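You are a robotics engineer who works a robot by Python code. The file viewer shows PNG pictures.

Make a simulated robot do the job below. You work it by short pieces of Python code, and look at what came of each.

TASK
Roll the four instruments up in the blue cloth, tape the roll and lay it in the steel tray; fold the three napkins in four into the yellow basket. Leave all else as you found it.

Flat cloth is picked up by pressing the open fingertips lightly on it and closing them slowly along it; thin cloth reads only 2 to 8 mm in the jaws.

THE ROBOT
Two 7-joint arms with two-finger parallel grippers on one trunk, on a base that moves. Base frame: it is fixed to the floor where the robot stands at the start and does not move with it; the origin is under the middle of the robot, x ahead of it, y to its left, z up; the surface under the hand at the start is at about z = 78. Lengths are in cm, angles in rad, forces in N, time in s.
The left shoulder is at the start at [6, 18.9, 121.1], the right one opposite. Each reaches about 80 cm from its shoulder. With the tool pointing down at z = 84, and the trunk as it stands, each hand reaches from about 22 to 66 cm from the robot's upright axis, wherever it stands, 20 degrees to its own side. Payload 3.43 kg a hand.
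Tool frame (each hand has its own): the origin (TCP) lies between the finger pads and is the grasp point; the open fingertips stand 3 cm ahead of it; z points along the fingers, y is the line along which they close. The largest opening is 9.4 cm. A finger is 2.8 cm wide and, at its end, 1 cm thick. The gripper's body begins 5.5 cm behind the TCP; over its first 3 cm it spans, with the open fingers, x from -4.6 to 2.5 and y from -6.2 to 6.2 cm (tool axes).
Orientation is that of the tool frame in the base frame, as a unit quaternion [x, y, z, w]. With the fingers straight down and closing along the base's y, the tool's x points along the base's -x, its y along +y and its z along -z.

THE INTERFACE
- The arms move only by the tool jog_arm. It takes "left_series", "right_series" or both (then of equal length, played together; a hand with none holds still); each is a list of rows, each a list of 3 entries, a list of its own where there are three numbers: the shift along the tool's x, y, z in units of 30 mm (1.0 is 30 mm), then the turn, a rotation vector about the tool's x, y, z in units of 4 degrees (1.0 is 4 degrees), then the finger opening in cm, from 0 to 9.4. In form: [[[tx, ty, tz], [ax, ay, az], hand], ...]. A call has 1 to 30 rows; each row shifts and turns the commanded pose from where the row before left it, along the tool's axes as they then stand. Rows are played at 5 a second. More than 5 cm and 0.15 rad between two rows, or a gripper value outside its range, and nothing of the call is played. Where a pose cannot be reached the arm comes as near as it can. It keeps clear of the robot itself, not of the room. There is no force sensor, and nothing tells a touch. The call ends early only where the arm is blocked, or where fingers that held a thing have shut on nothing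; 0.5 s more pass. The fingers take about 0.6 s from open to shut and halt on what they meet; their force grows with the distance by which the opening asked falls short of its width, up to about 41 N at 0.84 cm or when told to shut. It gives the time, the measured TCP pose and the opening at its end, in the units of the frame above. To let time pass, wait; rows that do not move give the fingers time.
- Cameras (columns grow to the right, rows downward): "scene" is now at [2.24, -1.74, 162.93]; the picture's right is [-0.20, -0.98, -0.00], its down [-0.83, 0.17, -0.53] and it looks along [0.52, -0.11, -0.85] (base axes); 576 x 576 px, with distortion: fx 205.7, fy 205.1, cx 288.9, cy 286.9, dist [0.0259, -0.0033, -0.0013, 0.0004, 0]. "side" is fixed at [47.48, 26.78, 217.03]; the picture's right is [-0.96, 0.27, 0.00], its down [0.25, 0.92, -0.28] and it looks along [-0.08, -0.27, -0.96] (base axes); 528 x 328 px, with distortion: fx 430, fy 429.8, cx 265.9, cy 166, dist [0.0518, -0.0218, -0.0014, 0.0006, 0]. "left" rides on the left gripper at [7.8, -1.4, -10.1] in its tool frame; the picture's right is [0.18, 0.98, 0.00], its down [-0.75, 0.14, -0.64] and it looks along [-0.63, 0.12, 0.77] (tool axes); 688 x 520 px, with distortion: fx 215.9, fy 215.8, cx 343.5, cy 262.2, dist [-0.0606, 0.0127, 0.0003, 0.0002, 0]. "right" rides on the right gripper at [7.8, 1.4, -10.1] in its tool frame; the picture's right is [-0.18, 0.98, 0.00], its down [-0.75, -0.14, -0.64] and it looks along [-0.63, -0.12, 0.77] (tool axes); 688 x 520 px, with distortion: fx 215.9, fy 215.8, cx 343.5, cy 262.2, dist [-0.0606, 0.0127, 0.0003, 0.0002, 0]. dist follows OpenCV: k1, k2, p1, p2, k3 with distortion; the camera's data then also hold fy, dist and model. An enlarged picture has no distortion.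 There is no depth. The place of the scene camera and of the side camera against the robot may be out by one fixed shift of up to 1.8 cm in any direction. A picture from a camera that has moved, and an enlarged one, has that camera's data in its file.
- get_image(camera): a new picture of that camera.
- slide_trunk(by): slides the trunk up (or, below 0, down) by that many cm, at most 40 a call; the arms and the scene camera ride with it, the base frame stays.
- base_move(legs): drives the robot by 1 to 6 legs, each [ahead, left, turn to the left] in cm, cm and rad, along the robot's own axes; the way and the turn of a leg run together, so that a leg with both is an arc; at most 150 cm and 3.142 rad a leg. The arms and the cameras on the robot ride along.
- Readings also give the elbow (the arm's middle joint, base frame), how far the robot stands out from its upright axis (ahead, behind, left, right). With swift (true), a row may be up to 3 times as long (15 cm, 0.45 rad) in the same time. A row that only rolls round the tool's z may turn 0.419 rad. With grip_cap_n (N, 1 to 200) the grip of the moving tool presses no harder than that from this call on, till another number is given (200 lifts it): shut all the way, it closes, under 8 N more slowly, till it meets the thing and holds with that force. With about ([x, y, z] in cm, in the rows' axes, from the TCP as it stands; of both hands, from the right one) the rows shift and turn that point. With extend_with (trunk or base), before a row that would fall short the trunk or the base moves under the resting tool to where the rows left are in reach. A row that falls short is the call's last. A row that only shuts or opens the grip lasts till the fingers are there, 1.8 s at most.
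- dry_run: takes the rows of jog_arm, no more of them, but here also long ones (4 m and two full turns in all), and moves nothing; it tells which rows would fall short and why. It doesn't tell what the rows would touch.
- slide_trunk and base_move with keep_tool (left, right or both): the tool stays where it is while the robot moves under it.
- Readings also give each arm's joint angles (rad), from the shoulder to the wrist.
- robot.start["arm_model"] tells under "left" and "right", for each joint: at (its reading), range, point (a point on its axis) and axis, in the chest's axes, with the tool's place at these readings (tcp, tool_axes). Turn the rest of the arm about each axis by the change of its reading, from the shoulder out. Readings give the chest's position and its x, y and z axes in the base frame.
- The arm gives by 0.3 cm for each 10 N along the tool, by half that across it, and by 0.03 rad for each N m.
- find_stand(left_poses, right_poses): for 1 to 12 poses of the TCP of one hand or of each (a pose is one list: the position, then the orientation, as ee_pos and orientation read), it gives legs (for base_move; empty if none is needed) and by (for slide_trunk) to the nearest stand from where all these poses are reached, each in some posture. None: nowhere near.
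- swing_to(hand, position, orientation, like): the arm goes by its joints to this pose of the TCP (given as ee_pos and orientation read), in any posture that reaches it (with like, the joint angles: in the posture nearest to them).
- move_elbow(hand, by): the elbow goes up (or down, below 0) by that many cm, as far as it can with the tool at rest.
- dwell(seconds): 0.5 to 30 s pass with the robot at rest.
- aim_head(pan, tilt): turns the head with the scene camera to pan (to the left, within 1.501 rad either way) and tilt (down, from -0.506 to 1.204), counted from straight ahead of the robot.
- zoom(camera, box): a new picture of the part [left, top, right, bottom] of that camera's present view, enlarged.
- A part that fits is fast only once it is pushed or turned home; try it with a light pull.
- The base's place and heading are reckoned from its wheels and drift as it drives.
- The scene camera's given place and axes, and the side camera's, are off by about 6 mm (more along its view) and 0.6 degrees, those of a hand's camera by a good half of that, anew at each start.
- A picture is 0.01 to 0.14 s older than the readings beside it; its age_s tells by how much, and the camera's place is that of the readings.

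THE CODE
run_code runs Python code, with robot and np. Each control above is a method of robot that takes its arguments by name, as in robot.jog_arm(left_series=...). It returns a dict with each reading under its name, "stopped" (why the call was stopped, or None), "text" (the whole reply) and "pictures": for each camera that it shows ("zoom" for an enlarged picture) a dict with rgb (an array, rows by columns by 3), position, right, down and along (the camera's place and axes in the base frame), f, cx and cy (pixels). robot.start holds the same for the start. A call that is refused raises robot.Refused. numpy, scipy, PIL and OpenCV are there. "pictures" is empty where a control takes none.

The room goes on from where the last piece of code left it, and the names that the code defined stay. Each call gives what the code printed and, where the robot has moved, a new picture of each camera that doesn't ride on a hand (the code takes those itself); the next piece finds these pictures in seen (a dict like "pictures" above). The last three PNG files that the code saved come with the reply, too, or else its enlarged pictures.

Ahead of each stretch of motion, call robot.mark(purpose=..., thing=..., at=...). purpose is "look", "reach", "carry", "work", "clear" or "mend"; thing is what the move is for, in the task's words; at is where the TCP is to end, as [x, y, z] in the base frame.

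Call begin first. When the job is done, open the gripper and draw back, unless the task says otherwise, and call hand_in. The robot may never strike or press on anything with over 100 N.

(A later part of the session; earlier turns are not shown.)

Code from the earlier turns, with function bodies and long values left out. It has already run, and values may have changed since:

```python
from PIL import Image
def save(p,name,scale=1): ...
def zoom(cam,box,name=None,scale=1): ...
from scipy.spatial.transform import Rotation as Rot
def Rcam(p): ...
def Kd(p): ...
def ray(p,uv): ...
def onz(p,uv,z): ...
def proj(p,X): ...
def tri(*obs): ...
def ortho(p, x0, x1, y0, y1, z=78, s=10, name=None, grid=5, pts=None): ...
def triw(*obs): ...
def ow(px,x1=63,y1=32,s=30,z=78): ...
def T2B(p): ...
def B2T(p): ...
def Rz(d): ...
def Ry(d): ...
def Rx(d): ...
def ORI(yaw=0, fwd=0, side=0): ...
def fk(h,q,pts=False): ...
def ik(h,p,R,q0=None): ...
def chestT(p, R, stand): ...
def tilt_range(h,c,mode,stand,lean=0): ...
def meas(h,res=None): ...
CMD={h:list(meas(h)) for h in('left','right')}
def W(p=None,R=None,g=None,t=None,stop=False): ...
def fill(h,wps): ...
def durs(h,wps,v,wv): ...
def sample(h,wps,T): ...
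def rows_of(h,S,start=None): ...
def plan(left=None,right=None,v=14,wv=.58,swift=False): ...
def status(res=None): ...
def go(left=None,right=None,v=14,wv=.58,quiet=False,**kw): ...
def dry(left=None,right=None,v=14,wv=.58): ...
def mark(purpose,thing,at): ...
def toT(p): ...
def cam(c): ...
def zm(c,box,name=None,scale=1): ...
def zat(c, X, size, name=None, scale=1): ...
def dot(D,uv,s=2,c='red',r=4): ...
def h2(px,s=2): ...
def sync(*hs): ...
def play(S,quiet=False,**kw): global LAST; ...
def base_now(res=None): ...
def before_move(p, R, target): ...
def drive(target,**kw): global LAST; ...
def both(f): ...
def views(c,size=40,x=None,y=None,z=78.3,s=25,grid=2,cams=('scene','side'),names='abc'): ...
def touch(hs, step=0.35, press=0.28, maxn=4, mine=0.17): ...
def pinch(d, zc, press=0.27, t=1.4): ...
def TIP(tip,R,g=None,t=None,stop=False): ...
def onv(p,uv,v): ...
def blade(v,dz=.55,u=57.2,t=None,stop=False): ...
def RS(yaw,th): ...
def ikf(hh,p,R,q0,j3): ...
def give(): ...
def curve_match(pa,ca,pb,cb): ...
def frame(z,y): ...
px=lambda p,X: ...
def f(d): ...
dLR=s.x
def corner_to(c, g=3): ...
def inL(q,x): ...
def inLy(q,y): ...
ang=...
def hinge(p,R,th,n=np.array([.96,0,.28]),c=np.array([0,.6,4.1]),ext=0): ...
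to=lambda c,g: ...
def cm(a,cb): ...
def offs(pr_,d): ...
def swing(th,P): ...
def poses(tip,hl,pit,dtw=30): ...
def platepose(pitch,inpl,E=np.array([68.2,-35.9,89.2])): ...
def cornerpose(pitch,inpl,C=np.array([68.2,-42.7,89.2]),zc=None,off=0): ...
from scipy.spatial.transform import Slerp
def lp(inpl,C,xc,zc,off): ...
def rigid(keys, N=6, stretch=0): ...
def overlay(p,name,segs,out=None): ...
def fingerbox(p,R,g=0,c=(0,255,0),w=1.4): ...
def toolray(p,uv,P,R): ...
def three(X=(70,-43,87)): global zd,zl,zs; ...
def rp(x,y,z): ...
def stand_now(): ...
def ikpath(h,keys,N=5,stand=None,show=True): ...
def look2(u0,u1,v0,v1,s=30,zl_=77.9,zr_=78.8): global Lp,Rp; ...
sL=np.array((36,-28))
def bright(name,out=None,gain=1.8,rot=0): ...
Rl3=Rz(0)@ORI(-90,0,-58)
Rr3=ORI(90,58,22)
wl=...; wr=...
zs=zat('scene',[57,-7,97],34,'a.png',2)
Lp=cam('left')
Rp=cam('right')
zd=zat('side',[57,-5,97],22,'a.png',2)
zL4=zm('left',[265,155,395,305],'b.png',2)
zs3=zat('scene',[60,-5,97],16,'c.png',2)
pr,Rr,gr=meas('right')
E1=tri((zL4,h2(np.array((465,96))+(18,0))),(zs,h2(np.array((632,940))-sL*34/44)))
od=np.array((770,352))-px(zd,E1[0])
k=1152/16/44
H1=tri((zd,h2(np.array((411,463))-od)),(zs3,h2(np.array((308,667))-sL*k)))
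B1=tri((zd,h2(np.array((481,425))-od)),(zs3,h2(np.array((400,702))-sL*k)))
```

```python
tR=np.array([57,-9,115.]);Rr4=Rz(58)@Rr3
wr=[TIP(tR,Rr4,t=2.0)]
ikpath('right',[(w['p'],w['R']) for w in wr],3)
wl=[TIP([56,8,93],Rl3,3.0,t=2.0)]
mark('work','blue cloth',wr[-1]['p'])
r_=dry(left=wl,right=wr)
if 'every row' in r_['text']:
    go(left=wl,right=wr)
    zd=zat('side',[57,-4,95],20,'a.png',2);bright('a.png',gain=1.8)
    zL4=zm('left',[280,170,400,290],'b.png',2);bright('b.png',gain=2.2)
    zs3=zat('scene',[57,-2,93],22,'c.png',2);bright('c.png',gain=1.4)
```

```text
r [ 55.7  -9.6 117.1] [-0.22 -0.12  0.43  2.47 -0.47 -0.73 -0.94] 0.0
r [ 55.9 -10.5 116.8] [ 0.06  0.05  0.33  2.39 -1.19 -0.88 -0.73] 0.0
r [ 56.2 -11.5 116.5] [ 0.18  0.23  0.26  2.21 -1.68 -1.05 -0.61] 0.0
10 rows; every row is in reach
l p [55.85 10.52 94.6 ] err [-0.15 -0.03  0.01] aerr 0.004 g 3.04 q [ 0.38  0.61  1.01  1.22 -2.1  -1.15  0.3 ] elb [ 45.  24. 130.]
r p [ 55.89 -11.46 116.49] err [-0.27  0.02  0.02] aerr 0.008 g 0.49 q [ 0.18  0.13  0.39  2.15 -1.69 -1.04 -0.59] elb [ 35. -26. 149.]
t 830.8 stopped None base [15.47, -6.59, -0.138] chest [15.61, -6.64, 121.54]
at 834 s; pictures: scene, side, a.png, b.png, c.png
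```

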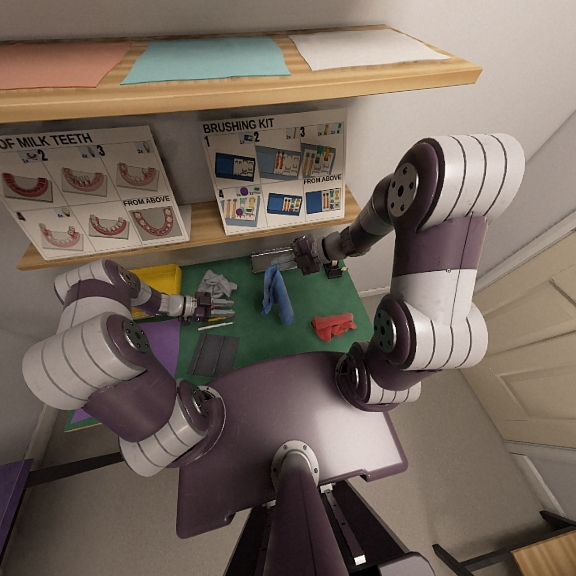

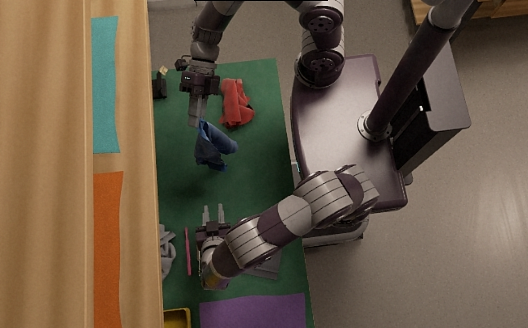

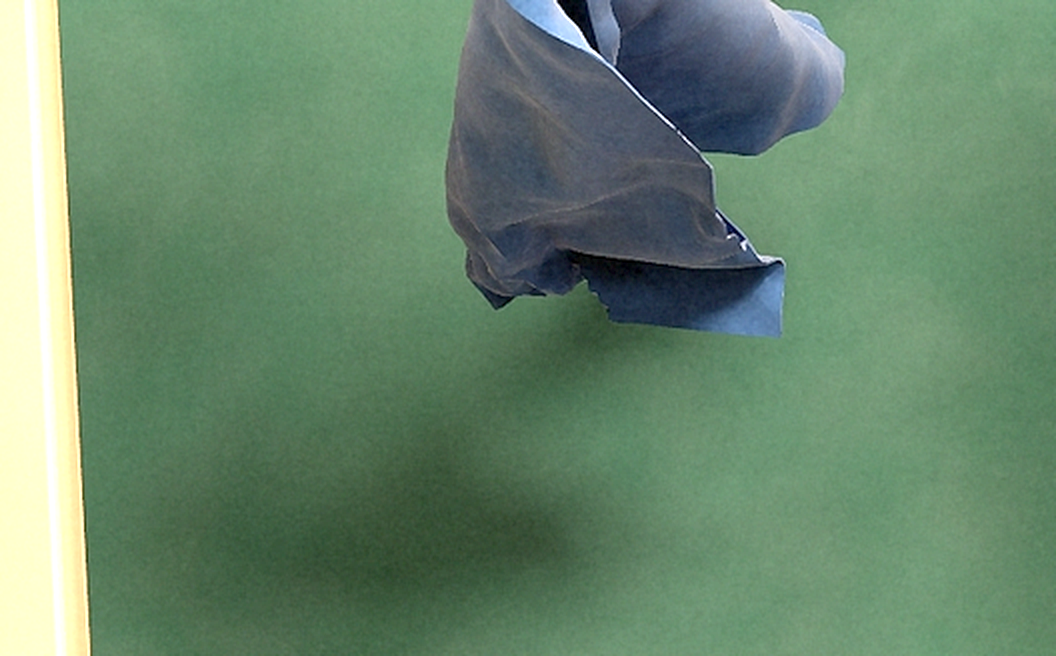

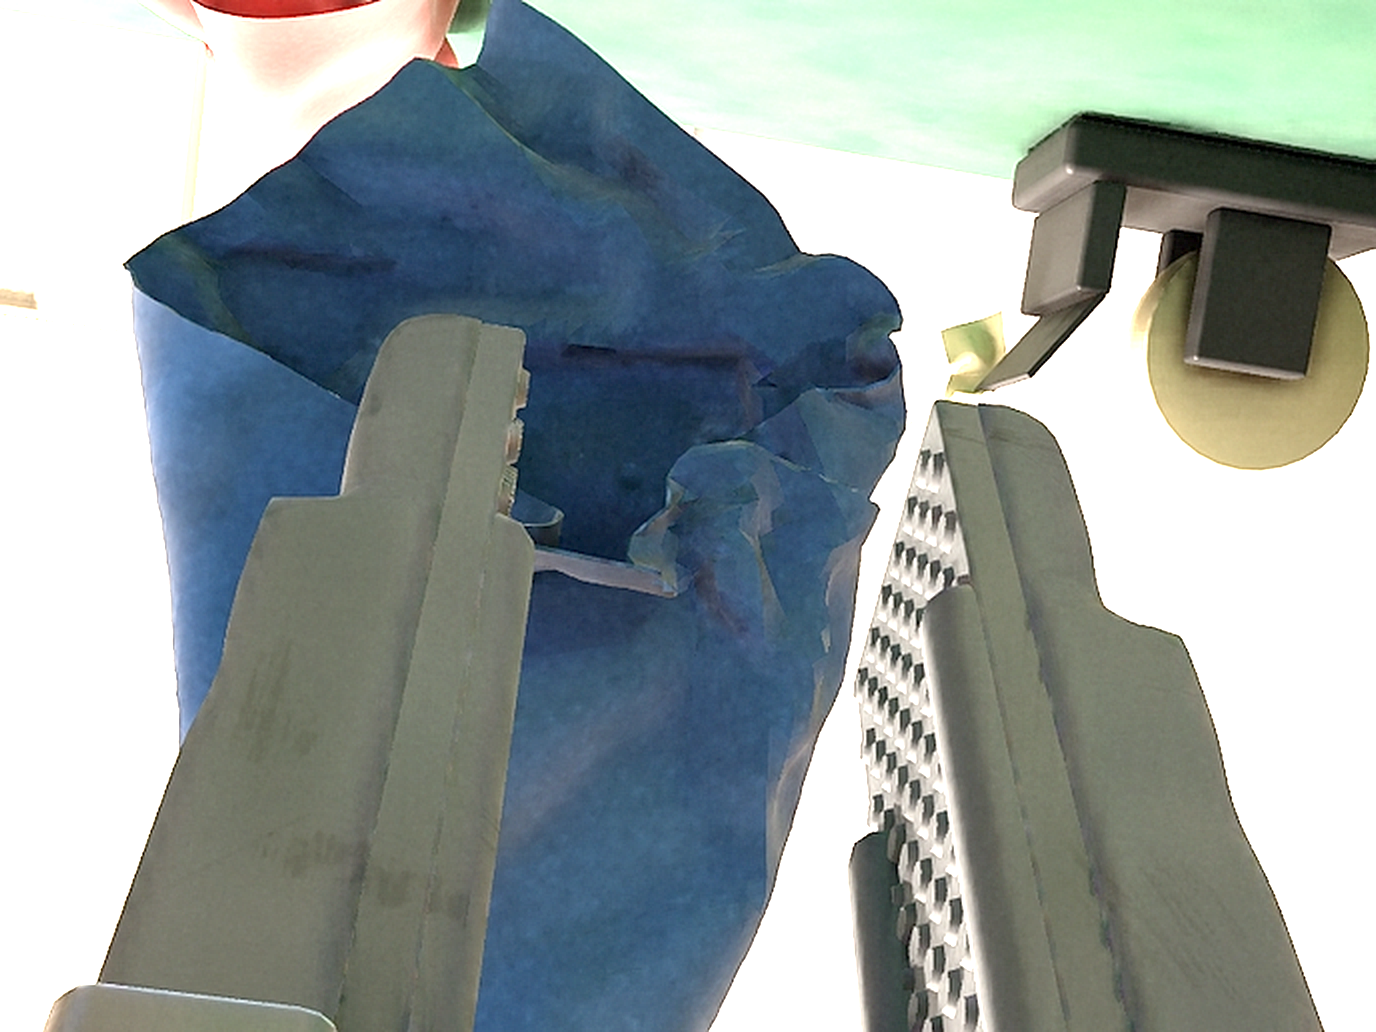

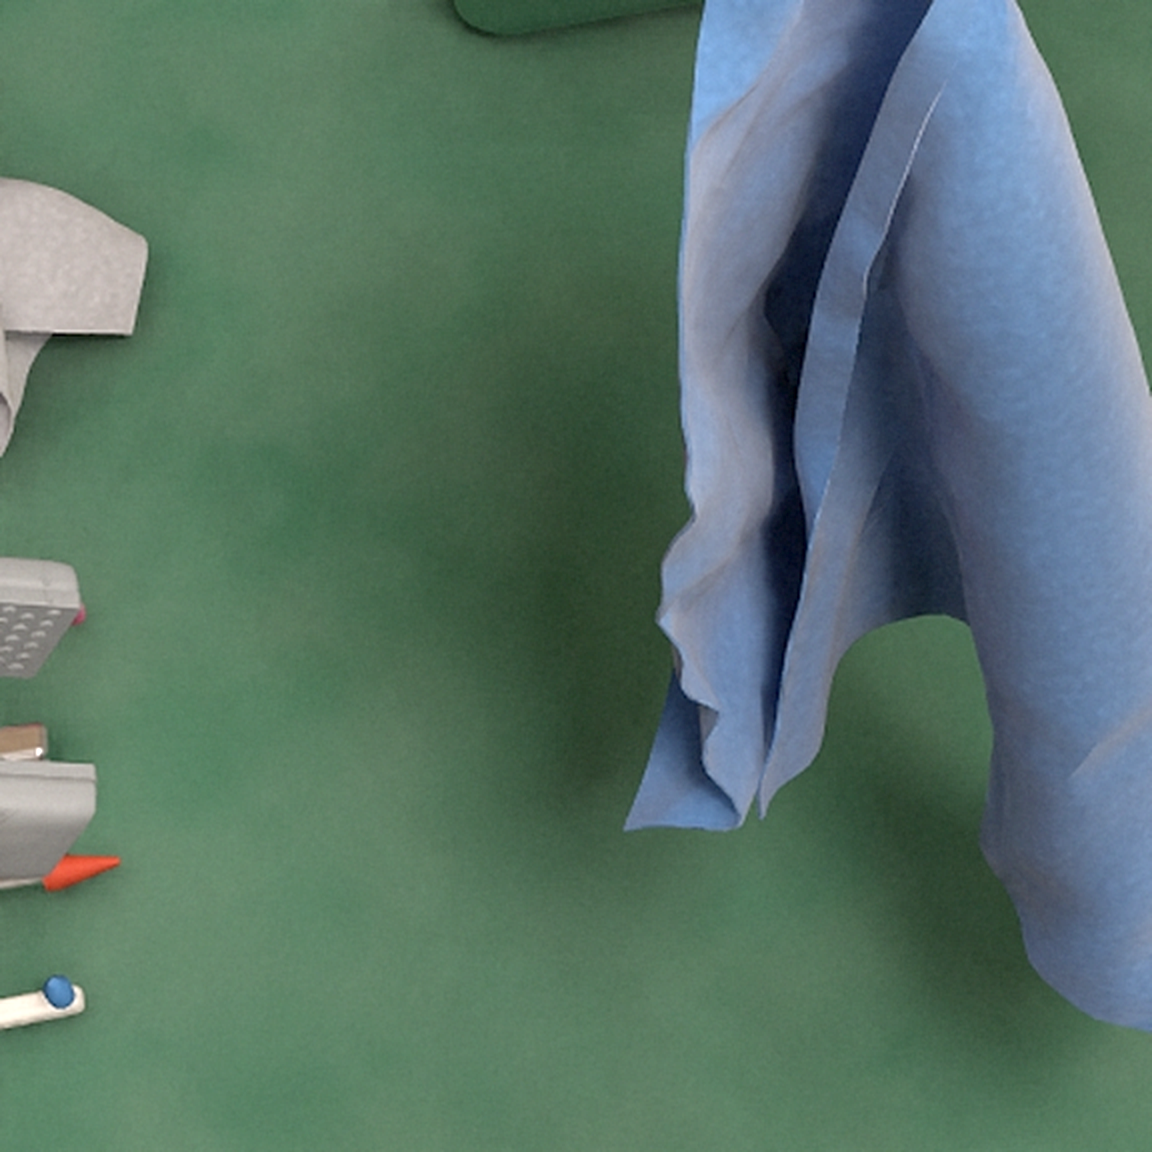

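```python
pl,Rl,gl=meas('left')
print('left tips in scene',px(zs3,pl+Rl@[-1.4,-gl/2-.1,3]),px(zs3,pl+Rl@[1.4,gl/2+.1,3]),px(zs3,pl+Rl@[-1.4,gl/2+.1,3]))
oS3=np.array((95,765))-px(zs3,pl+Rl@[-1.4,-gl/2-.1,3]);print(oS3)
H1=tri((zd,h2(np.array((781,336))-od*1.1)),(zs3,h2(np.array((625,829))-oS3)));print('H',H1,px(zL4,H1[0]))
H2=tri((zd,h2(np.array((783,262))-od*1.1)),(zs3,h2(np.array((740,826))-oS3)));print('root',H2,px(zL4,H2[0]))
H3=tri((zL4,h2(np.array((675,595))+(22,0))),(zd,h2(np.array((610,320))-od*1.1)));print('far end',H3,px(zs3,H3[0])+oS3)
```

```text
left tips in scene [ 75.4628729  776.06725006] [ 14.54710869 691.37501983] [ 64.09417998 620.80484153]
[ 19.5371271  -11.06725006]
H (array([50.18, -1.92, 95.44]), array([0.31, 0.31])) [206.14887482 625.48153059]
root (array([49.77, -4.03, 95.76]), array([0.18, 0.18])) [201.12057464 635.23816268]
far end (array([55.99, -3.2 , 94.02]), array([0.77, 0.77])) [650.30803446 582.50760547]
at 834 s; pictures: none, as the robot has not moved
```

```python
Rh=frame([.0,-1,-.12],[0,0,1]);print(Rh.round(2))
wl=[TIP([51.0,2.2,95.4],Rh,2.8)]
ikpath('left',[(w['p'],w['R']) for w in wl],4)
mark('reach','blue cloth',[51,-.5,95.2])
r_=dry(left=wl)
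if 'every row' in r_['text']:
    go(left=wl)
    zd=zat('side',[52,-2,95],14,'a.png',2);bright('a.png',gain=1.8)
    zL4=zat('left',[52,-2,95],12,'b.png',2);bright('b.png',gain=2.0)
    zs3=zat('scene',[51,-1,95],13,'c.png',2);bright('c.png',gain=1.4)
```

```text
[[ 1.    0.    0.  ]
 [ 0.   -0.12 -0.99]
 [ 0.    0.99 -0.12]]
l [54.8  9.2 94.9] [ 0.39  0.57  1.14  1.18 -1.99 -1.2  -0.17] 0.0
l [53.5  7.9 95.2] [ 0.4   0.57  1.24  1.12 -1.94 -1.3  -0.61] 0.0
l [52.2  6.5 95.5] [ 0.39  0.61  1.32  1.03 -1.93 -1.41 -1.02] 0.0
l [51.   5.2 95.8] [ 0.36  0.66  1.37  0.93 -1.95 -1.52 -1.39] 0.0
14 rows; every row is in reach
l p [50.86  5.12 95.78] err [-0.14 -0.06  0.02] aerr 0.006 g 2.74 q [ 0.37  0.63  1.37  0.96 -1.96 -1.52 -1.41] elb [ 43.  22. 124.]
r p [ 55.85 -11.38 116.51] err [-0.3   0.09  0.04] aerr 0.006 g 0.49 q [ 0.18  0.12  0.39  2.15 -1.7  -1.04 -0.58] elb [ 35. -26. 149.]
t 837.4 stopped None base [15.47, -6.59, -0.138] chest [15.58, -6.61, 121.09]
at 837 s; pictures: scene, side, a.png, b.png, c.png
```

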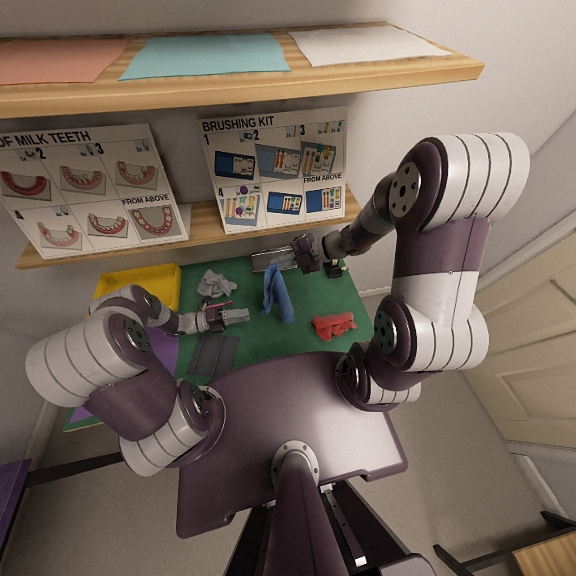

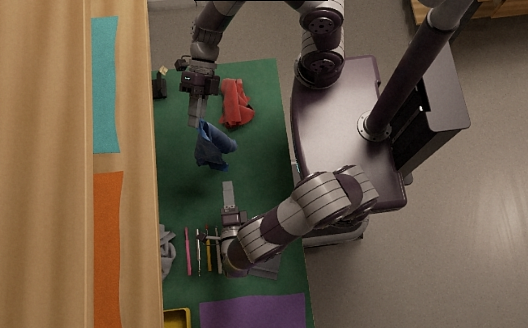

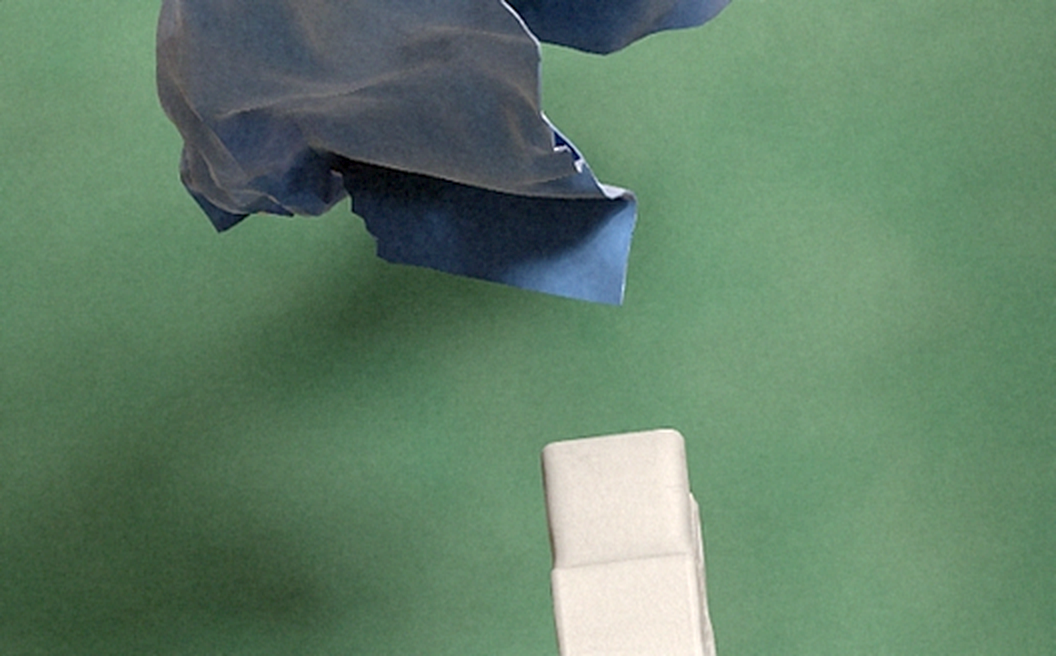

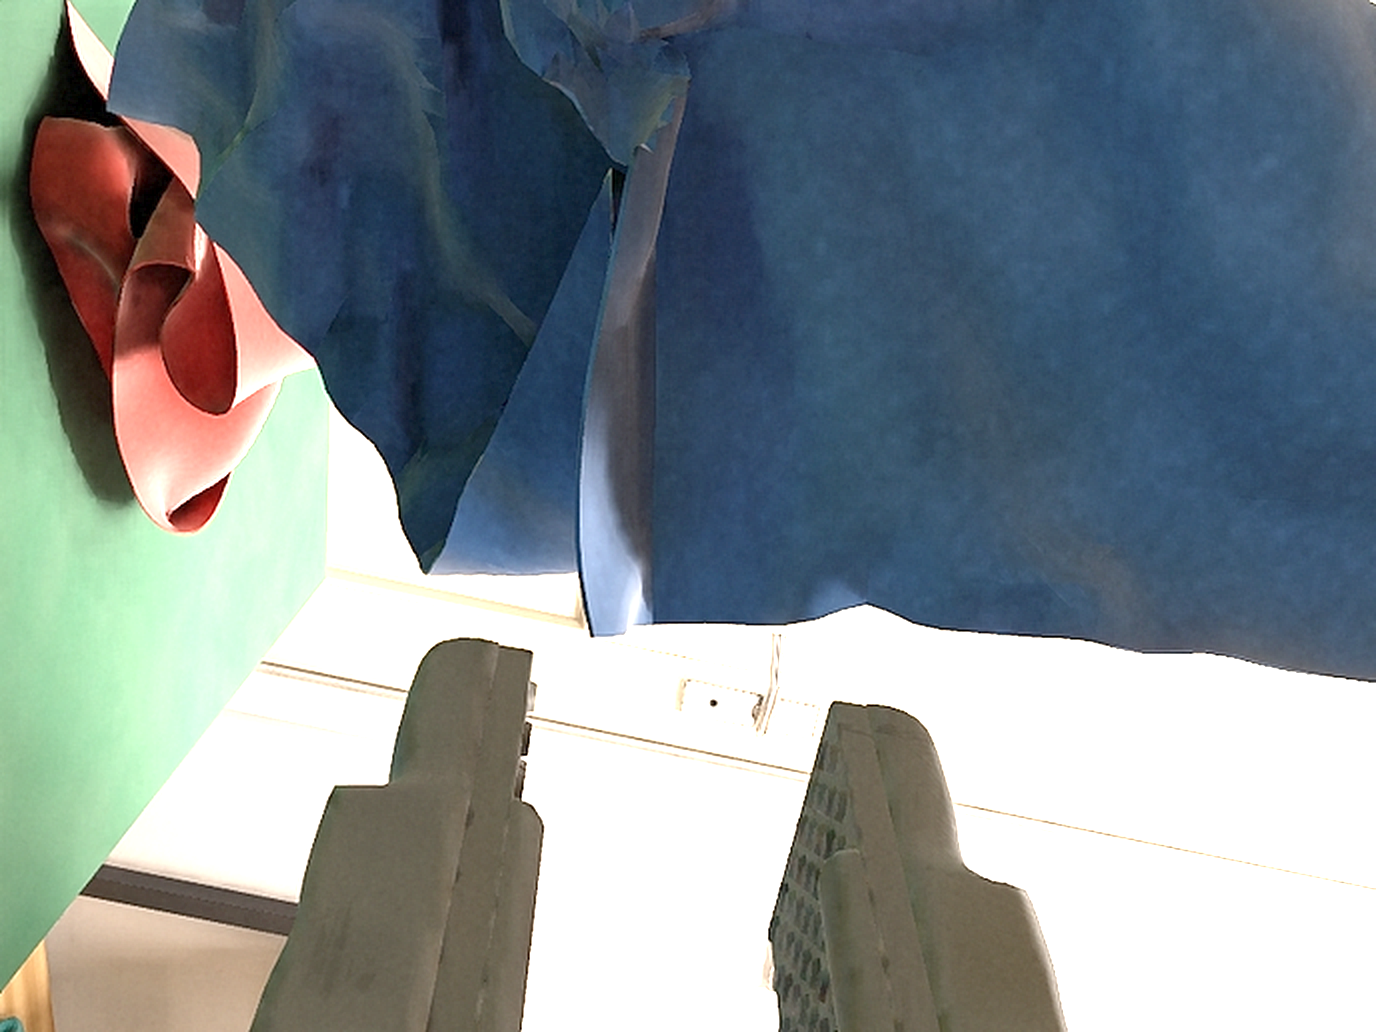

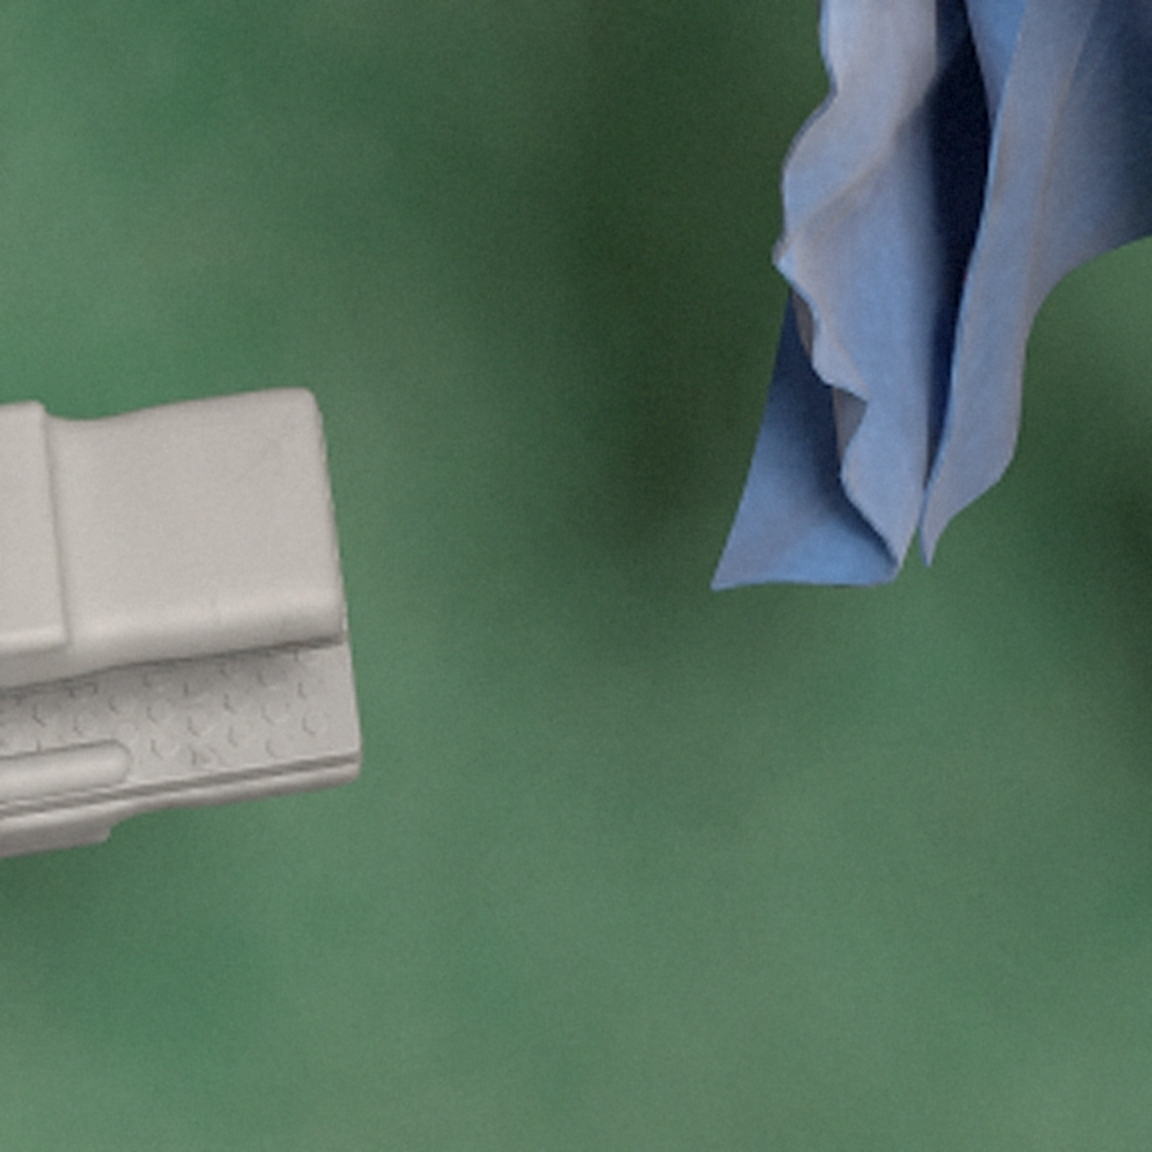

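```python
pl,Rl,gl=meas('left')
oS3=np.array((358,757))-px(zs3,pl+Rl@[-1.4,-gl/2-.15,3])
oL3=(np.array((530,650))+np.array((832,703)))/2-px(zL4,pl+Rl@[1.4,0,3]);print(oS3,oL3)
H1=tri((zL4,h2(np.array((592,635))-oL3)),(zs3,h2(np.array((713,588))-oS3)));print(H1)
H2=tri((zL4,h2(np.array((652,622))-oL3)),(zs3,h2(np.array((895,580))-oS3)));print(H2)
err=pl-CMD['left'][0]
tip=H1[0]+[1.0,-1.6,.1]-err
go(left=[TIP(tip+[0,2.2,.15],Rh,2.0,t=.6),TIP(tip,Rh,1.7,t=.8,stop=True),W(None,None,0,t=.6),W(t=.4)])
zL4=zat('left',tip,12,'b.png',2);bright('b.png',gain=2.0)
zs3=zat('scene',tip,13,'c.png',2);bright('c.png',gain=1.4)
```

```text
[ 39.866838   -22.31341935] [-8.6624631   7.12320364]
(array([50.58, -1.95, 94.16]), array([0.02, 0.02]))
(array([49.97, -4.06, 94.77]), array([0.02, 0.02]))
l p [51.57 -0.55 94.68] err [-0.15 -0.03  0.09] aerr 0.004 g 0.17 q [ 0.18  0.66  1.38  0.96 -1.76 -1.48 -1.43] elb [ 44.  18. 123.]
r p [ 55.85 -11.4  116.51] err [-0.31  0.07  0.04] aerr 0.006 g 0.49 q [ 0.18  0.12  0.39  2.15 -1.7  -1.04 -0.58] elb [ 35. -26. 149.]
t 840.5 stopped None base [15.47, -6.59, -0.138] chest [15.58, -6.63, 121.09]
at 841 s; pictures: scene, side, b.png, c.png
```

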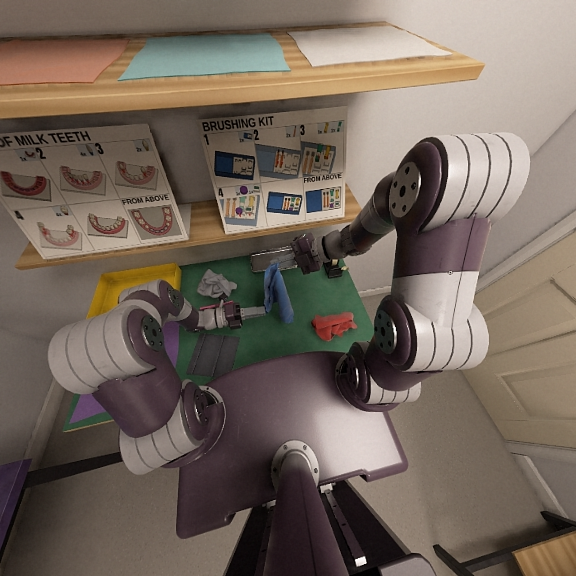

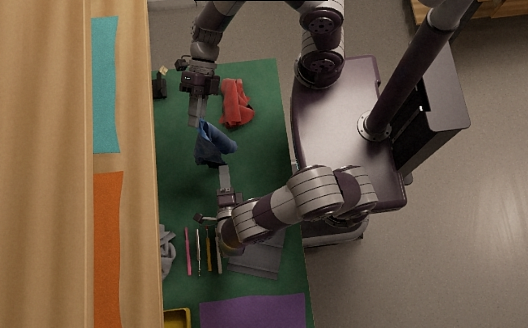

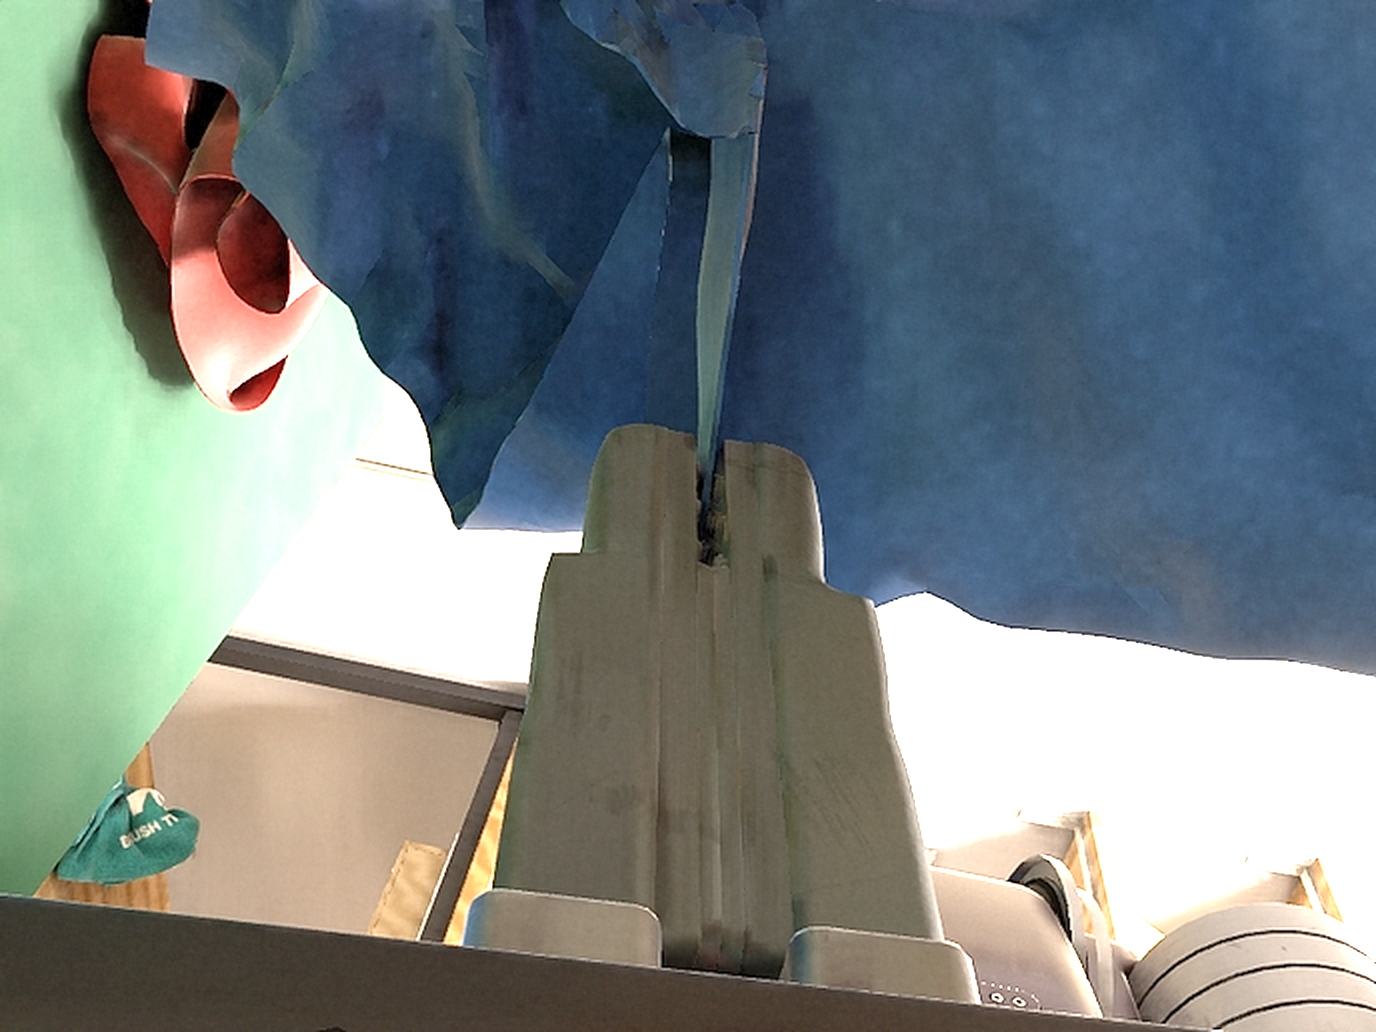

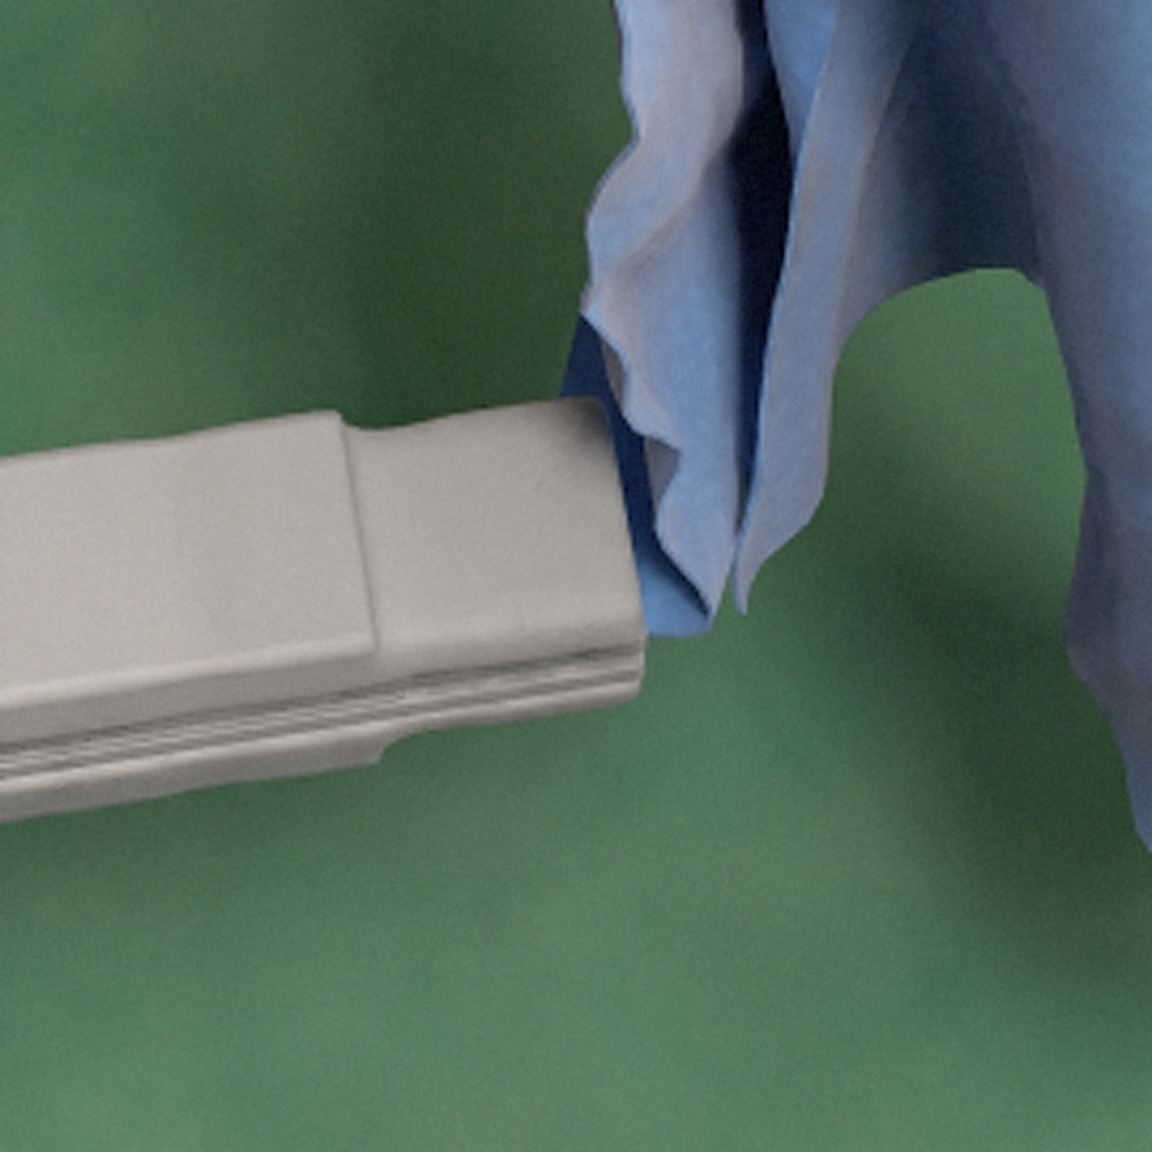

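```python
def SL(A,B,s): return Slerp([0,1],Rot.from_matrix([A,B]))(s).as_matrix()
def tipof(h): return CMD[h][0]+3*CMD[h][1][:,2]
tl=tipof('left');tr=tipof('right');print(tl,tr,np.linalg.norm(tl-tr))
Rl2=ORI(-90,20,-48);Rr2=frame([.3,.8,-.5],[1,0,0]);Rr2=Rr2@Rz(0)
print(Rr2.round(2),ang(Rr2,CMD['right'][1]))
tl2=np.array([50,6,108.]);tr2=np.array([50.5,-17.5,108.7])
wl=[];wr=[];d0=tl-tr;d1=tl2-tr2
for s in(.25,.5,.75,1):
    c=(tl+tr)/2*(1-s)+(tl2+tr2)/2*s;dv=d0*(1-s)+d1*s;dv=dv/np.linalg.norm(dv)*(np.linalg.norm(d0)*(1-s)+np.linalg.norm(d1)*s)/2
    wl.append(TIP(c+dv,SL(CMD['left'][1],Rl2,s)));wr.append(TIP(c-dv,SL(CMD['right'][1],Rr2,s)))
ikpath('left',[(w['p'],w['R']) for w in wl],1);ikpath('right',[(w['p'],w['R']) for w in wr],1)
mark('work','blue cloth',wl[-1]['p'])
r_=dry(left=wl,right=wr)
if 'every row' in r_['text']:
    go(left=wl,right=wr)
    zs=zat('scene',[50,-5,96],38,'a.png',2);bright('a.png',gain=1.2)
    Lp=cam('left');Rp=cam('right');Image.fromarray(Lp['rgb']).resize((1376,1040),Image.LANCZOS).save('b.png')
```

```text
[51.72088309 -3.49025873 94.23743566] [ 57.  -9. 115.] 22.120361709297168
[[ 0.    0.95  0.3 ]
 [ 0.53 -0.26  0.81]
 [ 0.85  0.16 -0.51]] 2.1876588742610923
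l [50.4  2.7 96.9] [ 0.31  0.44  1.41  1.23 -1.72 -1.38 -1.19] 0.0
l [ 49.6   5.8 100.8] [ 0.42  0.18  1.33  1.58 -1.69 -1.25 -0.89] 0.0
l [ 49.2   7.6 105.5] [ 0.45 -0.06  1.13  1.92 -1.68 -1.09 -0.46] 0.0
l [ 49.    8.1 109.9] [ 0.38 -0.2   0.85  2.15 -1.76 -0.91  0.13] 0.0
r [ 54.9 -14.5 116.3] [ 0.29  0.09  0.46  2.11 -1.8  -1.1  -1.12] 0.0
r [ 53.3 -17.5 114.7] [ 0.41  0.05  0.57  2.08 -1.88 -1.13 -1.73] 0.0
r [ 51.4 -19.4 112.3] [ 0.5   0.01  0.72  2.03 -1.92 -1.13 -2.36] 0.0
r [ 49.6 -19.9 110.2] [ 0.56 -0.08  0.93  1.96 -1.94 -1.14 -2.96] 0.0
20 rows; every row is in reach
l p [ 48.72   8.01 109.92] err [-0.25 -0.08  0.03] aerr 0.009 g 0.17 q [ 0.39 -0.25  0.93  2.12 -1.77 -0.92  0.13] elb [ 30.  18. 147.]
r p [ 49.28 -19.81 110.24] err [-0.31  0.11  0.02] aerr 0.006 g 0.2 q [ 0.56 -0.05  0.89  2.   -1.93 -1.12 -3.  ] elb [ 33. -30. 146.]
t 845.2 stopped None base [15.47, -6.59, -0.138] chest [15.47, -6.63, 121.51]
at 847 s; pictures: scene, side, a.png, b.png
```

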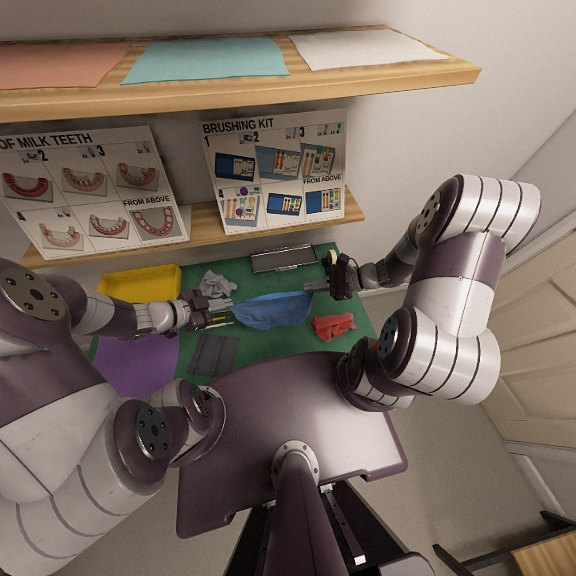

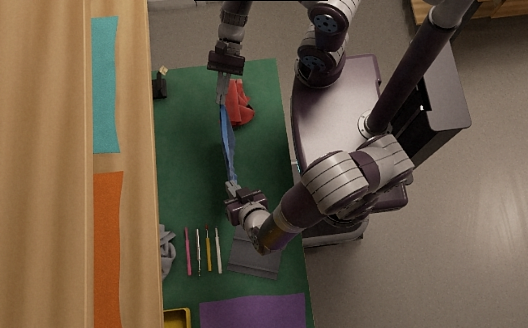

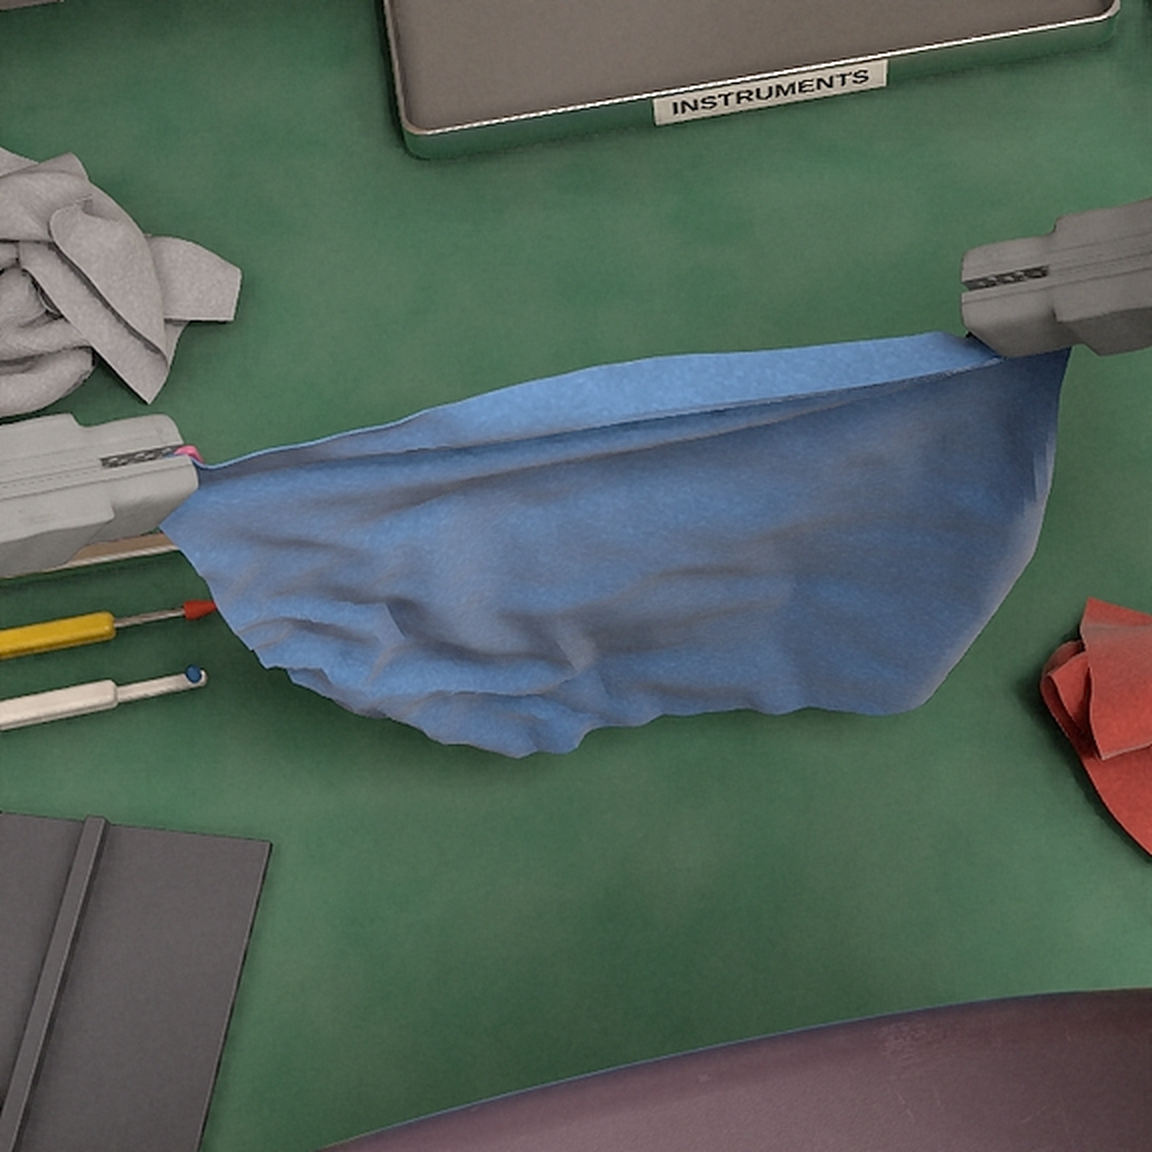

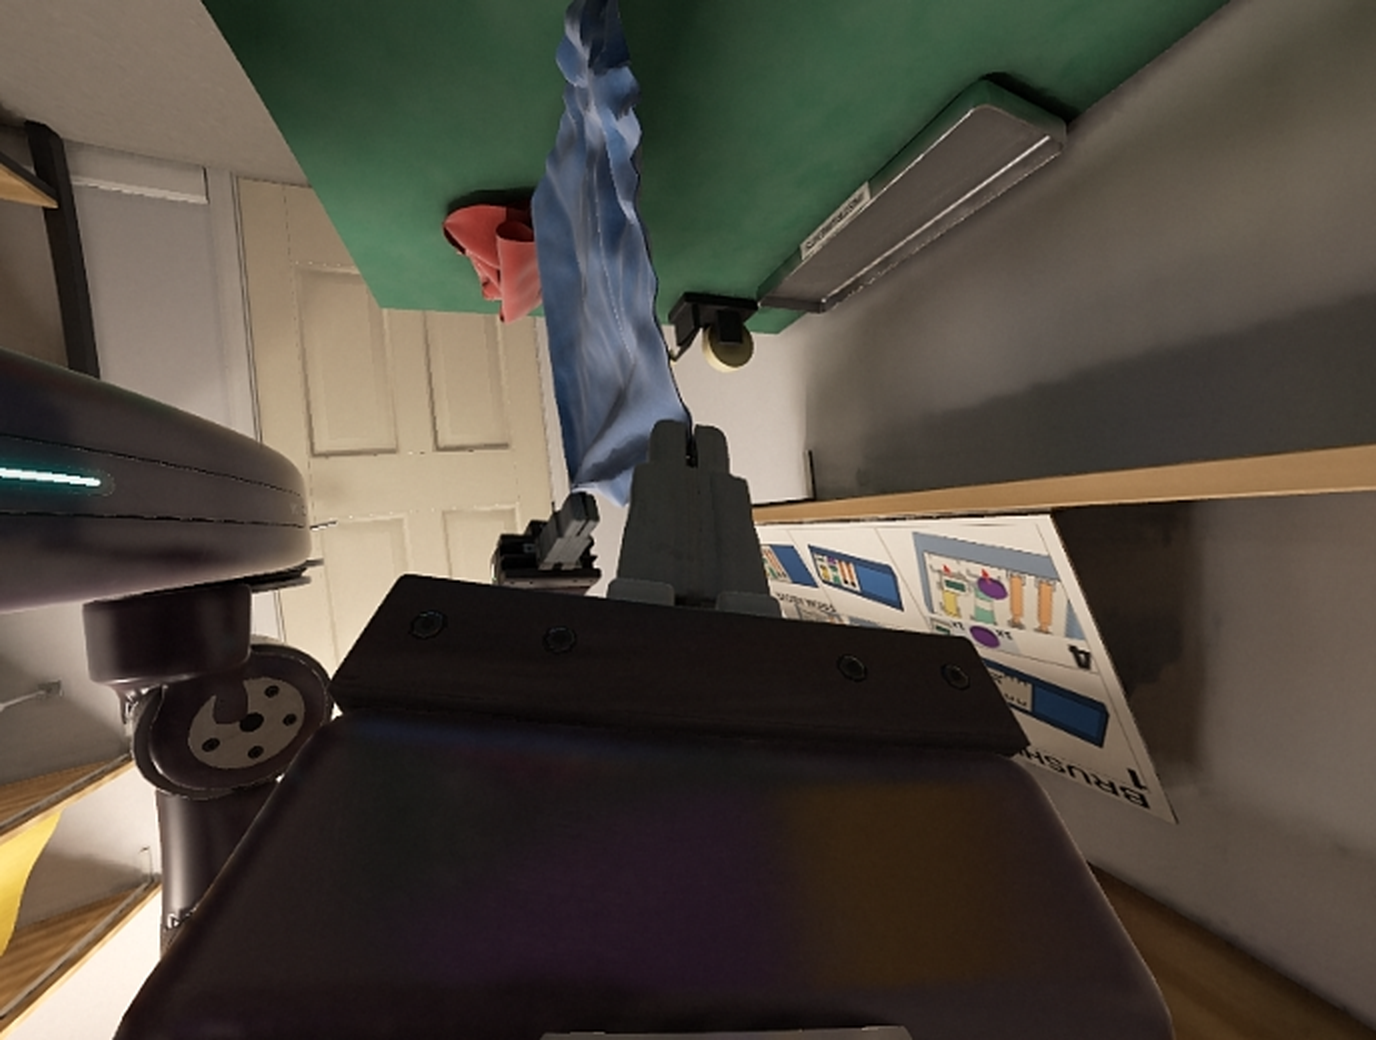

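```python
Rl5=frame([0,-.57,-.82],[0,-.82,.57]);print(Rl5.round(2))
Rr5=frame([.1,.66,-.74],[1,0,.0]);Rr5=Rr5@Rz(12) 
Rr4_=frame([.3,.8,-.5],[1,0,0])@Rz(15);print(Rr5.round(2))
pts=[(58,108),(65,107),(65.5,102),(62,96),(55,88.5),(48,82.5),(44,80.2)]
wl=[TIP([u,6.2,z],SL(Rl2,Rl5,np.clip((i-1)/5,0,1))) for i,(u,z) in enumerate(pts)]
wr=[TIP([u+.5,-17.4,z+.9],SL(Rr4_,Rr5,np.clip((i-1)/5,0,1))) for i,(u,z) in enumerate(pts)]
ikpath('left',[(w['p'],w['R']) for w in wl],1);ikpath('right',[(w['p'],w['R']) for w in wr],1)
r_=dry(left=wl,right=wr,v=12)
```

```text
[[ 1.    0.    0.  ]
 [ 0.   -0.82 -0.57]
 [ 0.    0.57 -0.82]]
[[ 0.21  0.97  0.1 ]
 [ 0.72 -0.22  0.66]
 [ 0.67 -0.07 -0.74]]
l [ 57.    8.3 109.9] [ 0.28 -0.    0.84  1.85 -1.77 -0.9   0.29] 0.0
l [ 64.    8.3 108.9] [ 0.23  0.23  0.75  1.61 -1.8  -0.89  0.42] 0.0
l [ 64.7   8.4 103.9] [ 0.23  0.4   0.79  1.44 -1.88 -0.92  0.12] 0.0
l [61.5  8.4 98. ] [ 0.23  0.47  0.91  1.37 -1.91 -0.9  -0.27] 0.0
l [54.7  8.3 90.7] [ 0.25  0.49  1.13  1.32 -1.88 -0.81 -0.77] 0.0
l [47.9  8.1 84.8] [ 0.26  0.49  1.39  1.22 -1.82 -0.7  -1.23] 0.0
l [44.   7.9 82.7] [ 0.23  0.4   1.59  1.16 -1.79 -0.6  -1.58] 0.0
r [ 57.6 -19.8 110.4] [ 0.42  0.18  0.76  1.77 -1.87 -1.12 -2.58] 0.0
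r [ 64.6 -19.8 109.4] [ 0.35  0.39  0.66  1.54 -1.86 -1.12 -2.45] 0.0
r [ 65.2 -19.8 104.6] [ 0.32  0.52  0.67  1.45 -1.88 -1.06 -2.49] 0.0
r [ 61.8 -19.7  98.7] [ 0.33  0.57  0.76  1.46 -1.87 -0.98 -2.64] 0.0
r [ 55.  -19.6  91.4] [ 0.37  0.61  0.95  1.48 -1.79 -0.88 -2.93] 0.0
r [ 48.1 -19.5  85.5] [ 0.43  0.44  1.52  1.11 -1.87 -0.81 -2.96] 0.0
r [ 44.2 -19.4  83.3] [ 0.44  0.43  1.62  1.07 -1.93 -0.74 -2.96] 0.76
25 rows; right hand would fall short: row 25 (row 25: joint 3, 7 at its end (1 is at the shoulder); short by 0.8 cm and 0.017 rad; another posture of the arm reaches the last pose; with extend_with the robot looks for a place from which the rows are in reach)
at 847 s; pictures: scene, side
```

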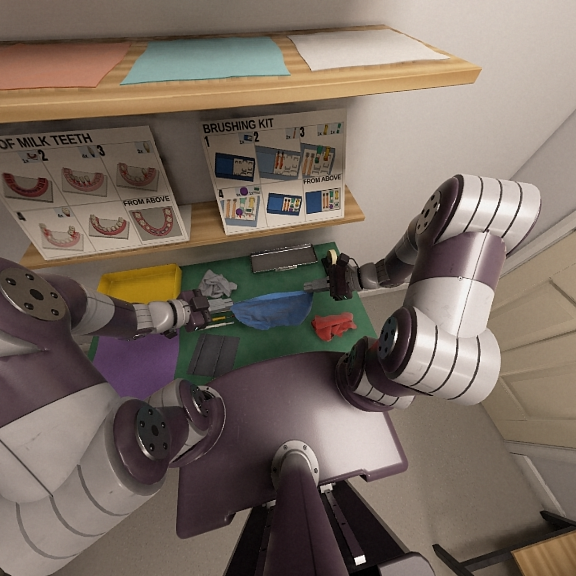

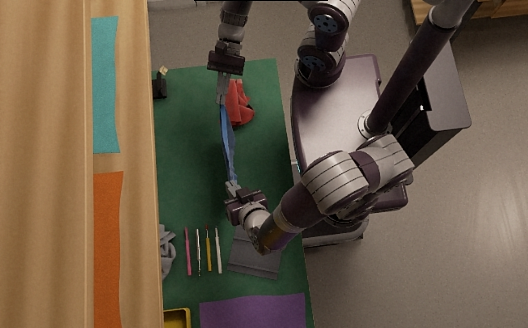

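```python
Rr5=frame([.1,.6,-.79],[1,0,.0])@Rz(34)
wr=[TIP([u+.5,-17.4,z+.9+.5*(i>4)],SL(Rr4_,Rr5,np.clip((i-1)/5,0,1))) for i,(u,z) in enumerate(pts)]
r_=dry(left=wl,right=wr,v=12)
if 'every row' in r_['text']:
    mark('carry','blue cloth',wl[-1]['p'])
    go(left=wl,right=wr,v=12)
    zs=zat('scene',[56,-5,79],40,'a.png',2);zd=zat('side',[56,-5,79],36,'b.png',2);bright('b.png',gain=1.5)
```

```text
25 rows; every row is in reach
l p [43.91  7.82 82.69] err [-0.09 -0.09  0.03] aerr 0.008 g 0.17 q [ 0.24  0.47  1.44  1.32 -1.68 -0.6  -1.72] elb [ 43.  19. 127.]
r p [ 44.02 -19.18  83.97] err [-0.17  0.02 -0.01] aerr 0.008 g 0.2 q [ 0.39  0.51  1.32  1.48 -1.58 -0.64 -2.96] elb [ 43. -32. 128.]
t 852.6 stopped None base [15.47, -6.59, -0.138] chest [15.58, -6.65, 121.12]
at 853 s; pictures: scene, side, a.png, b.png
```

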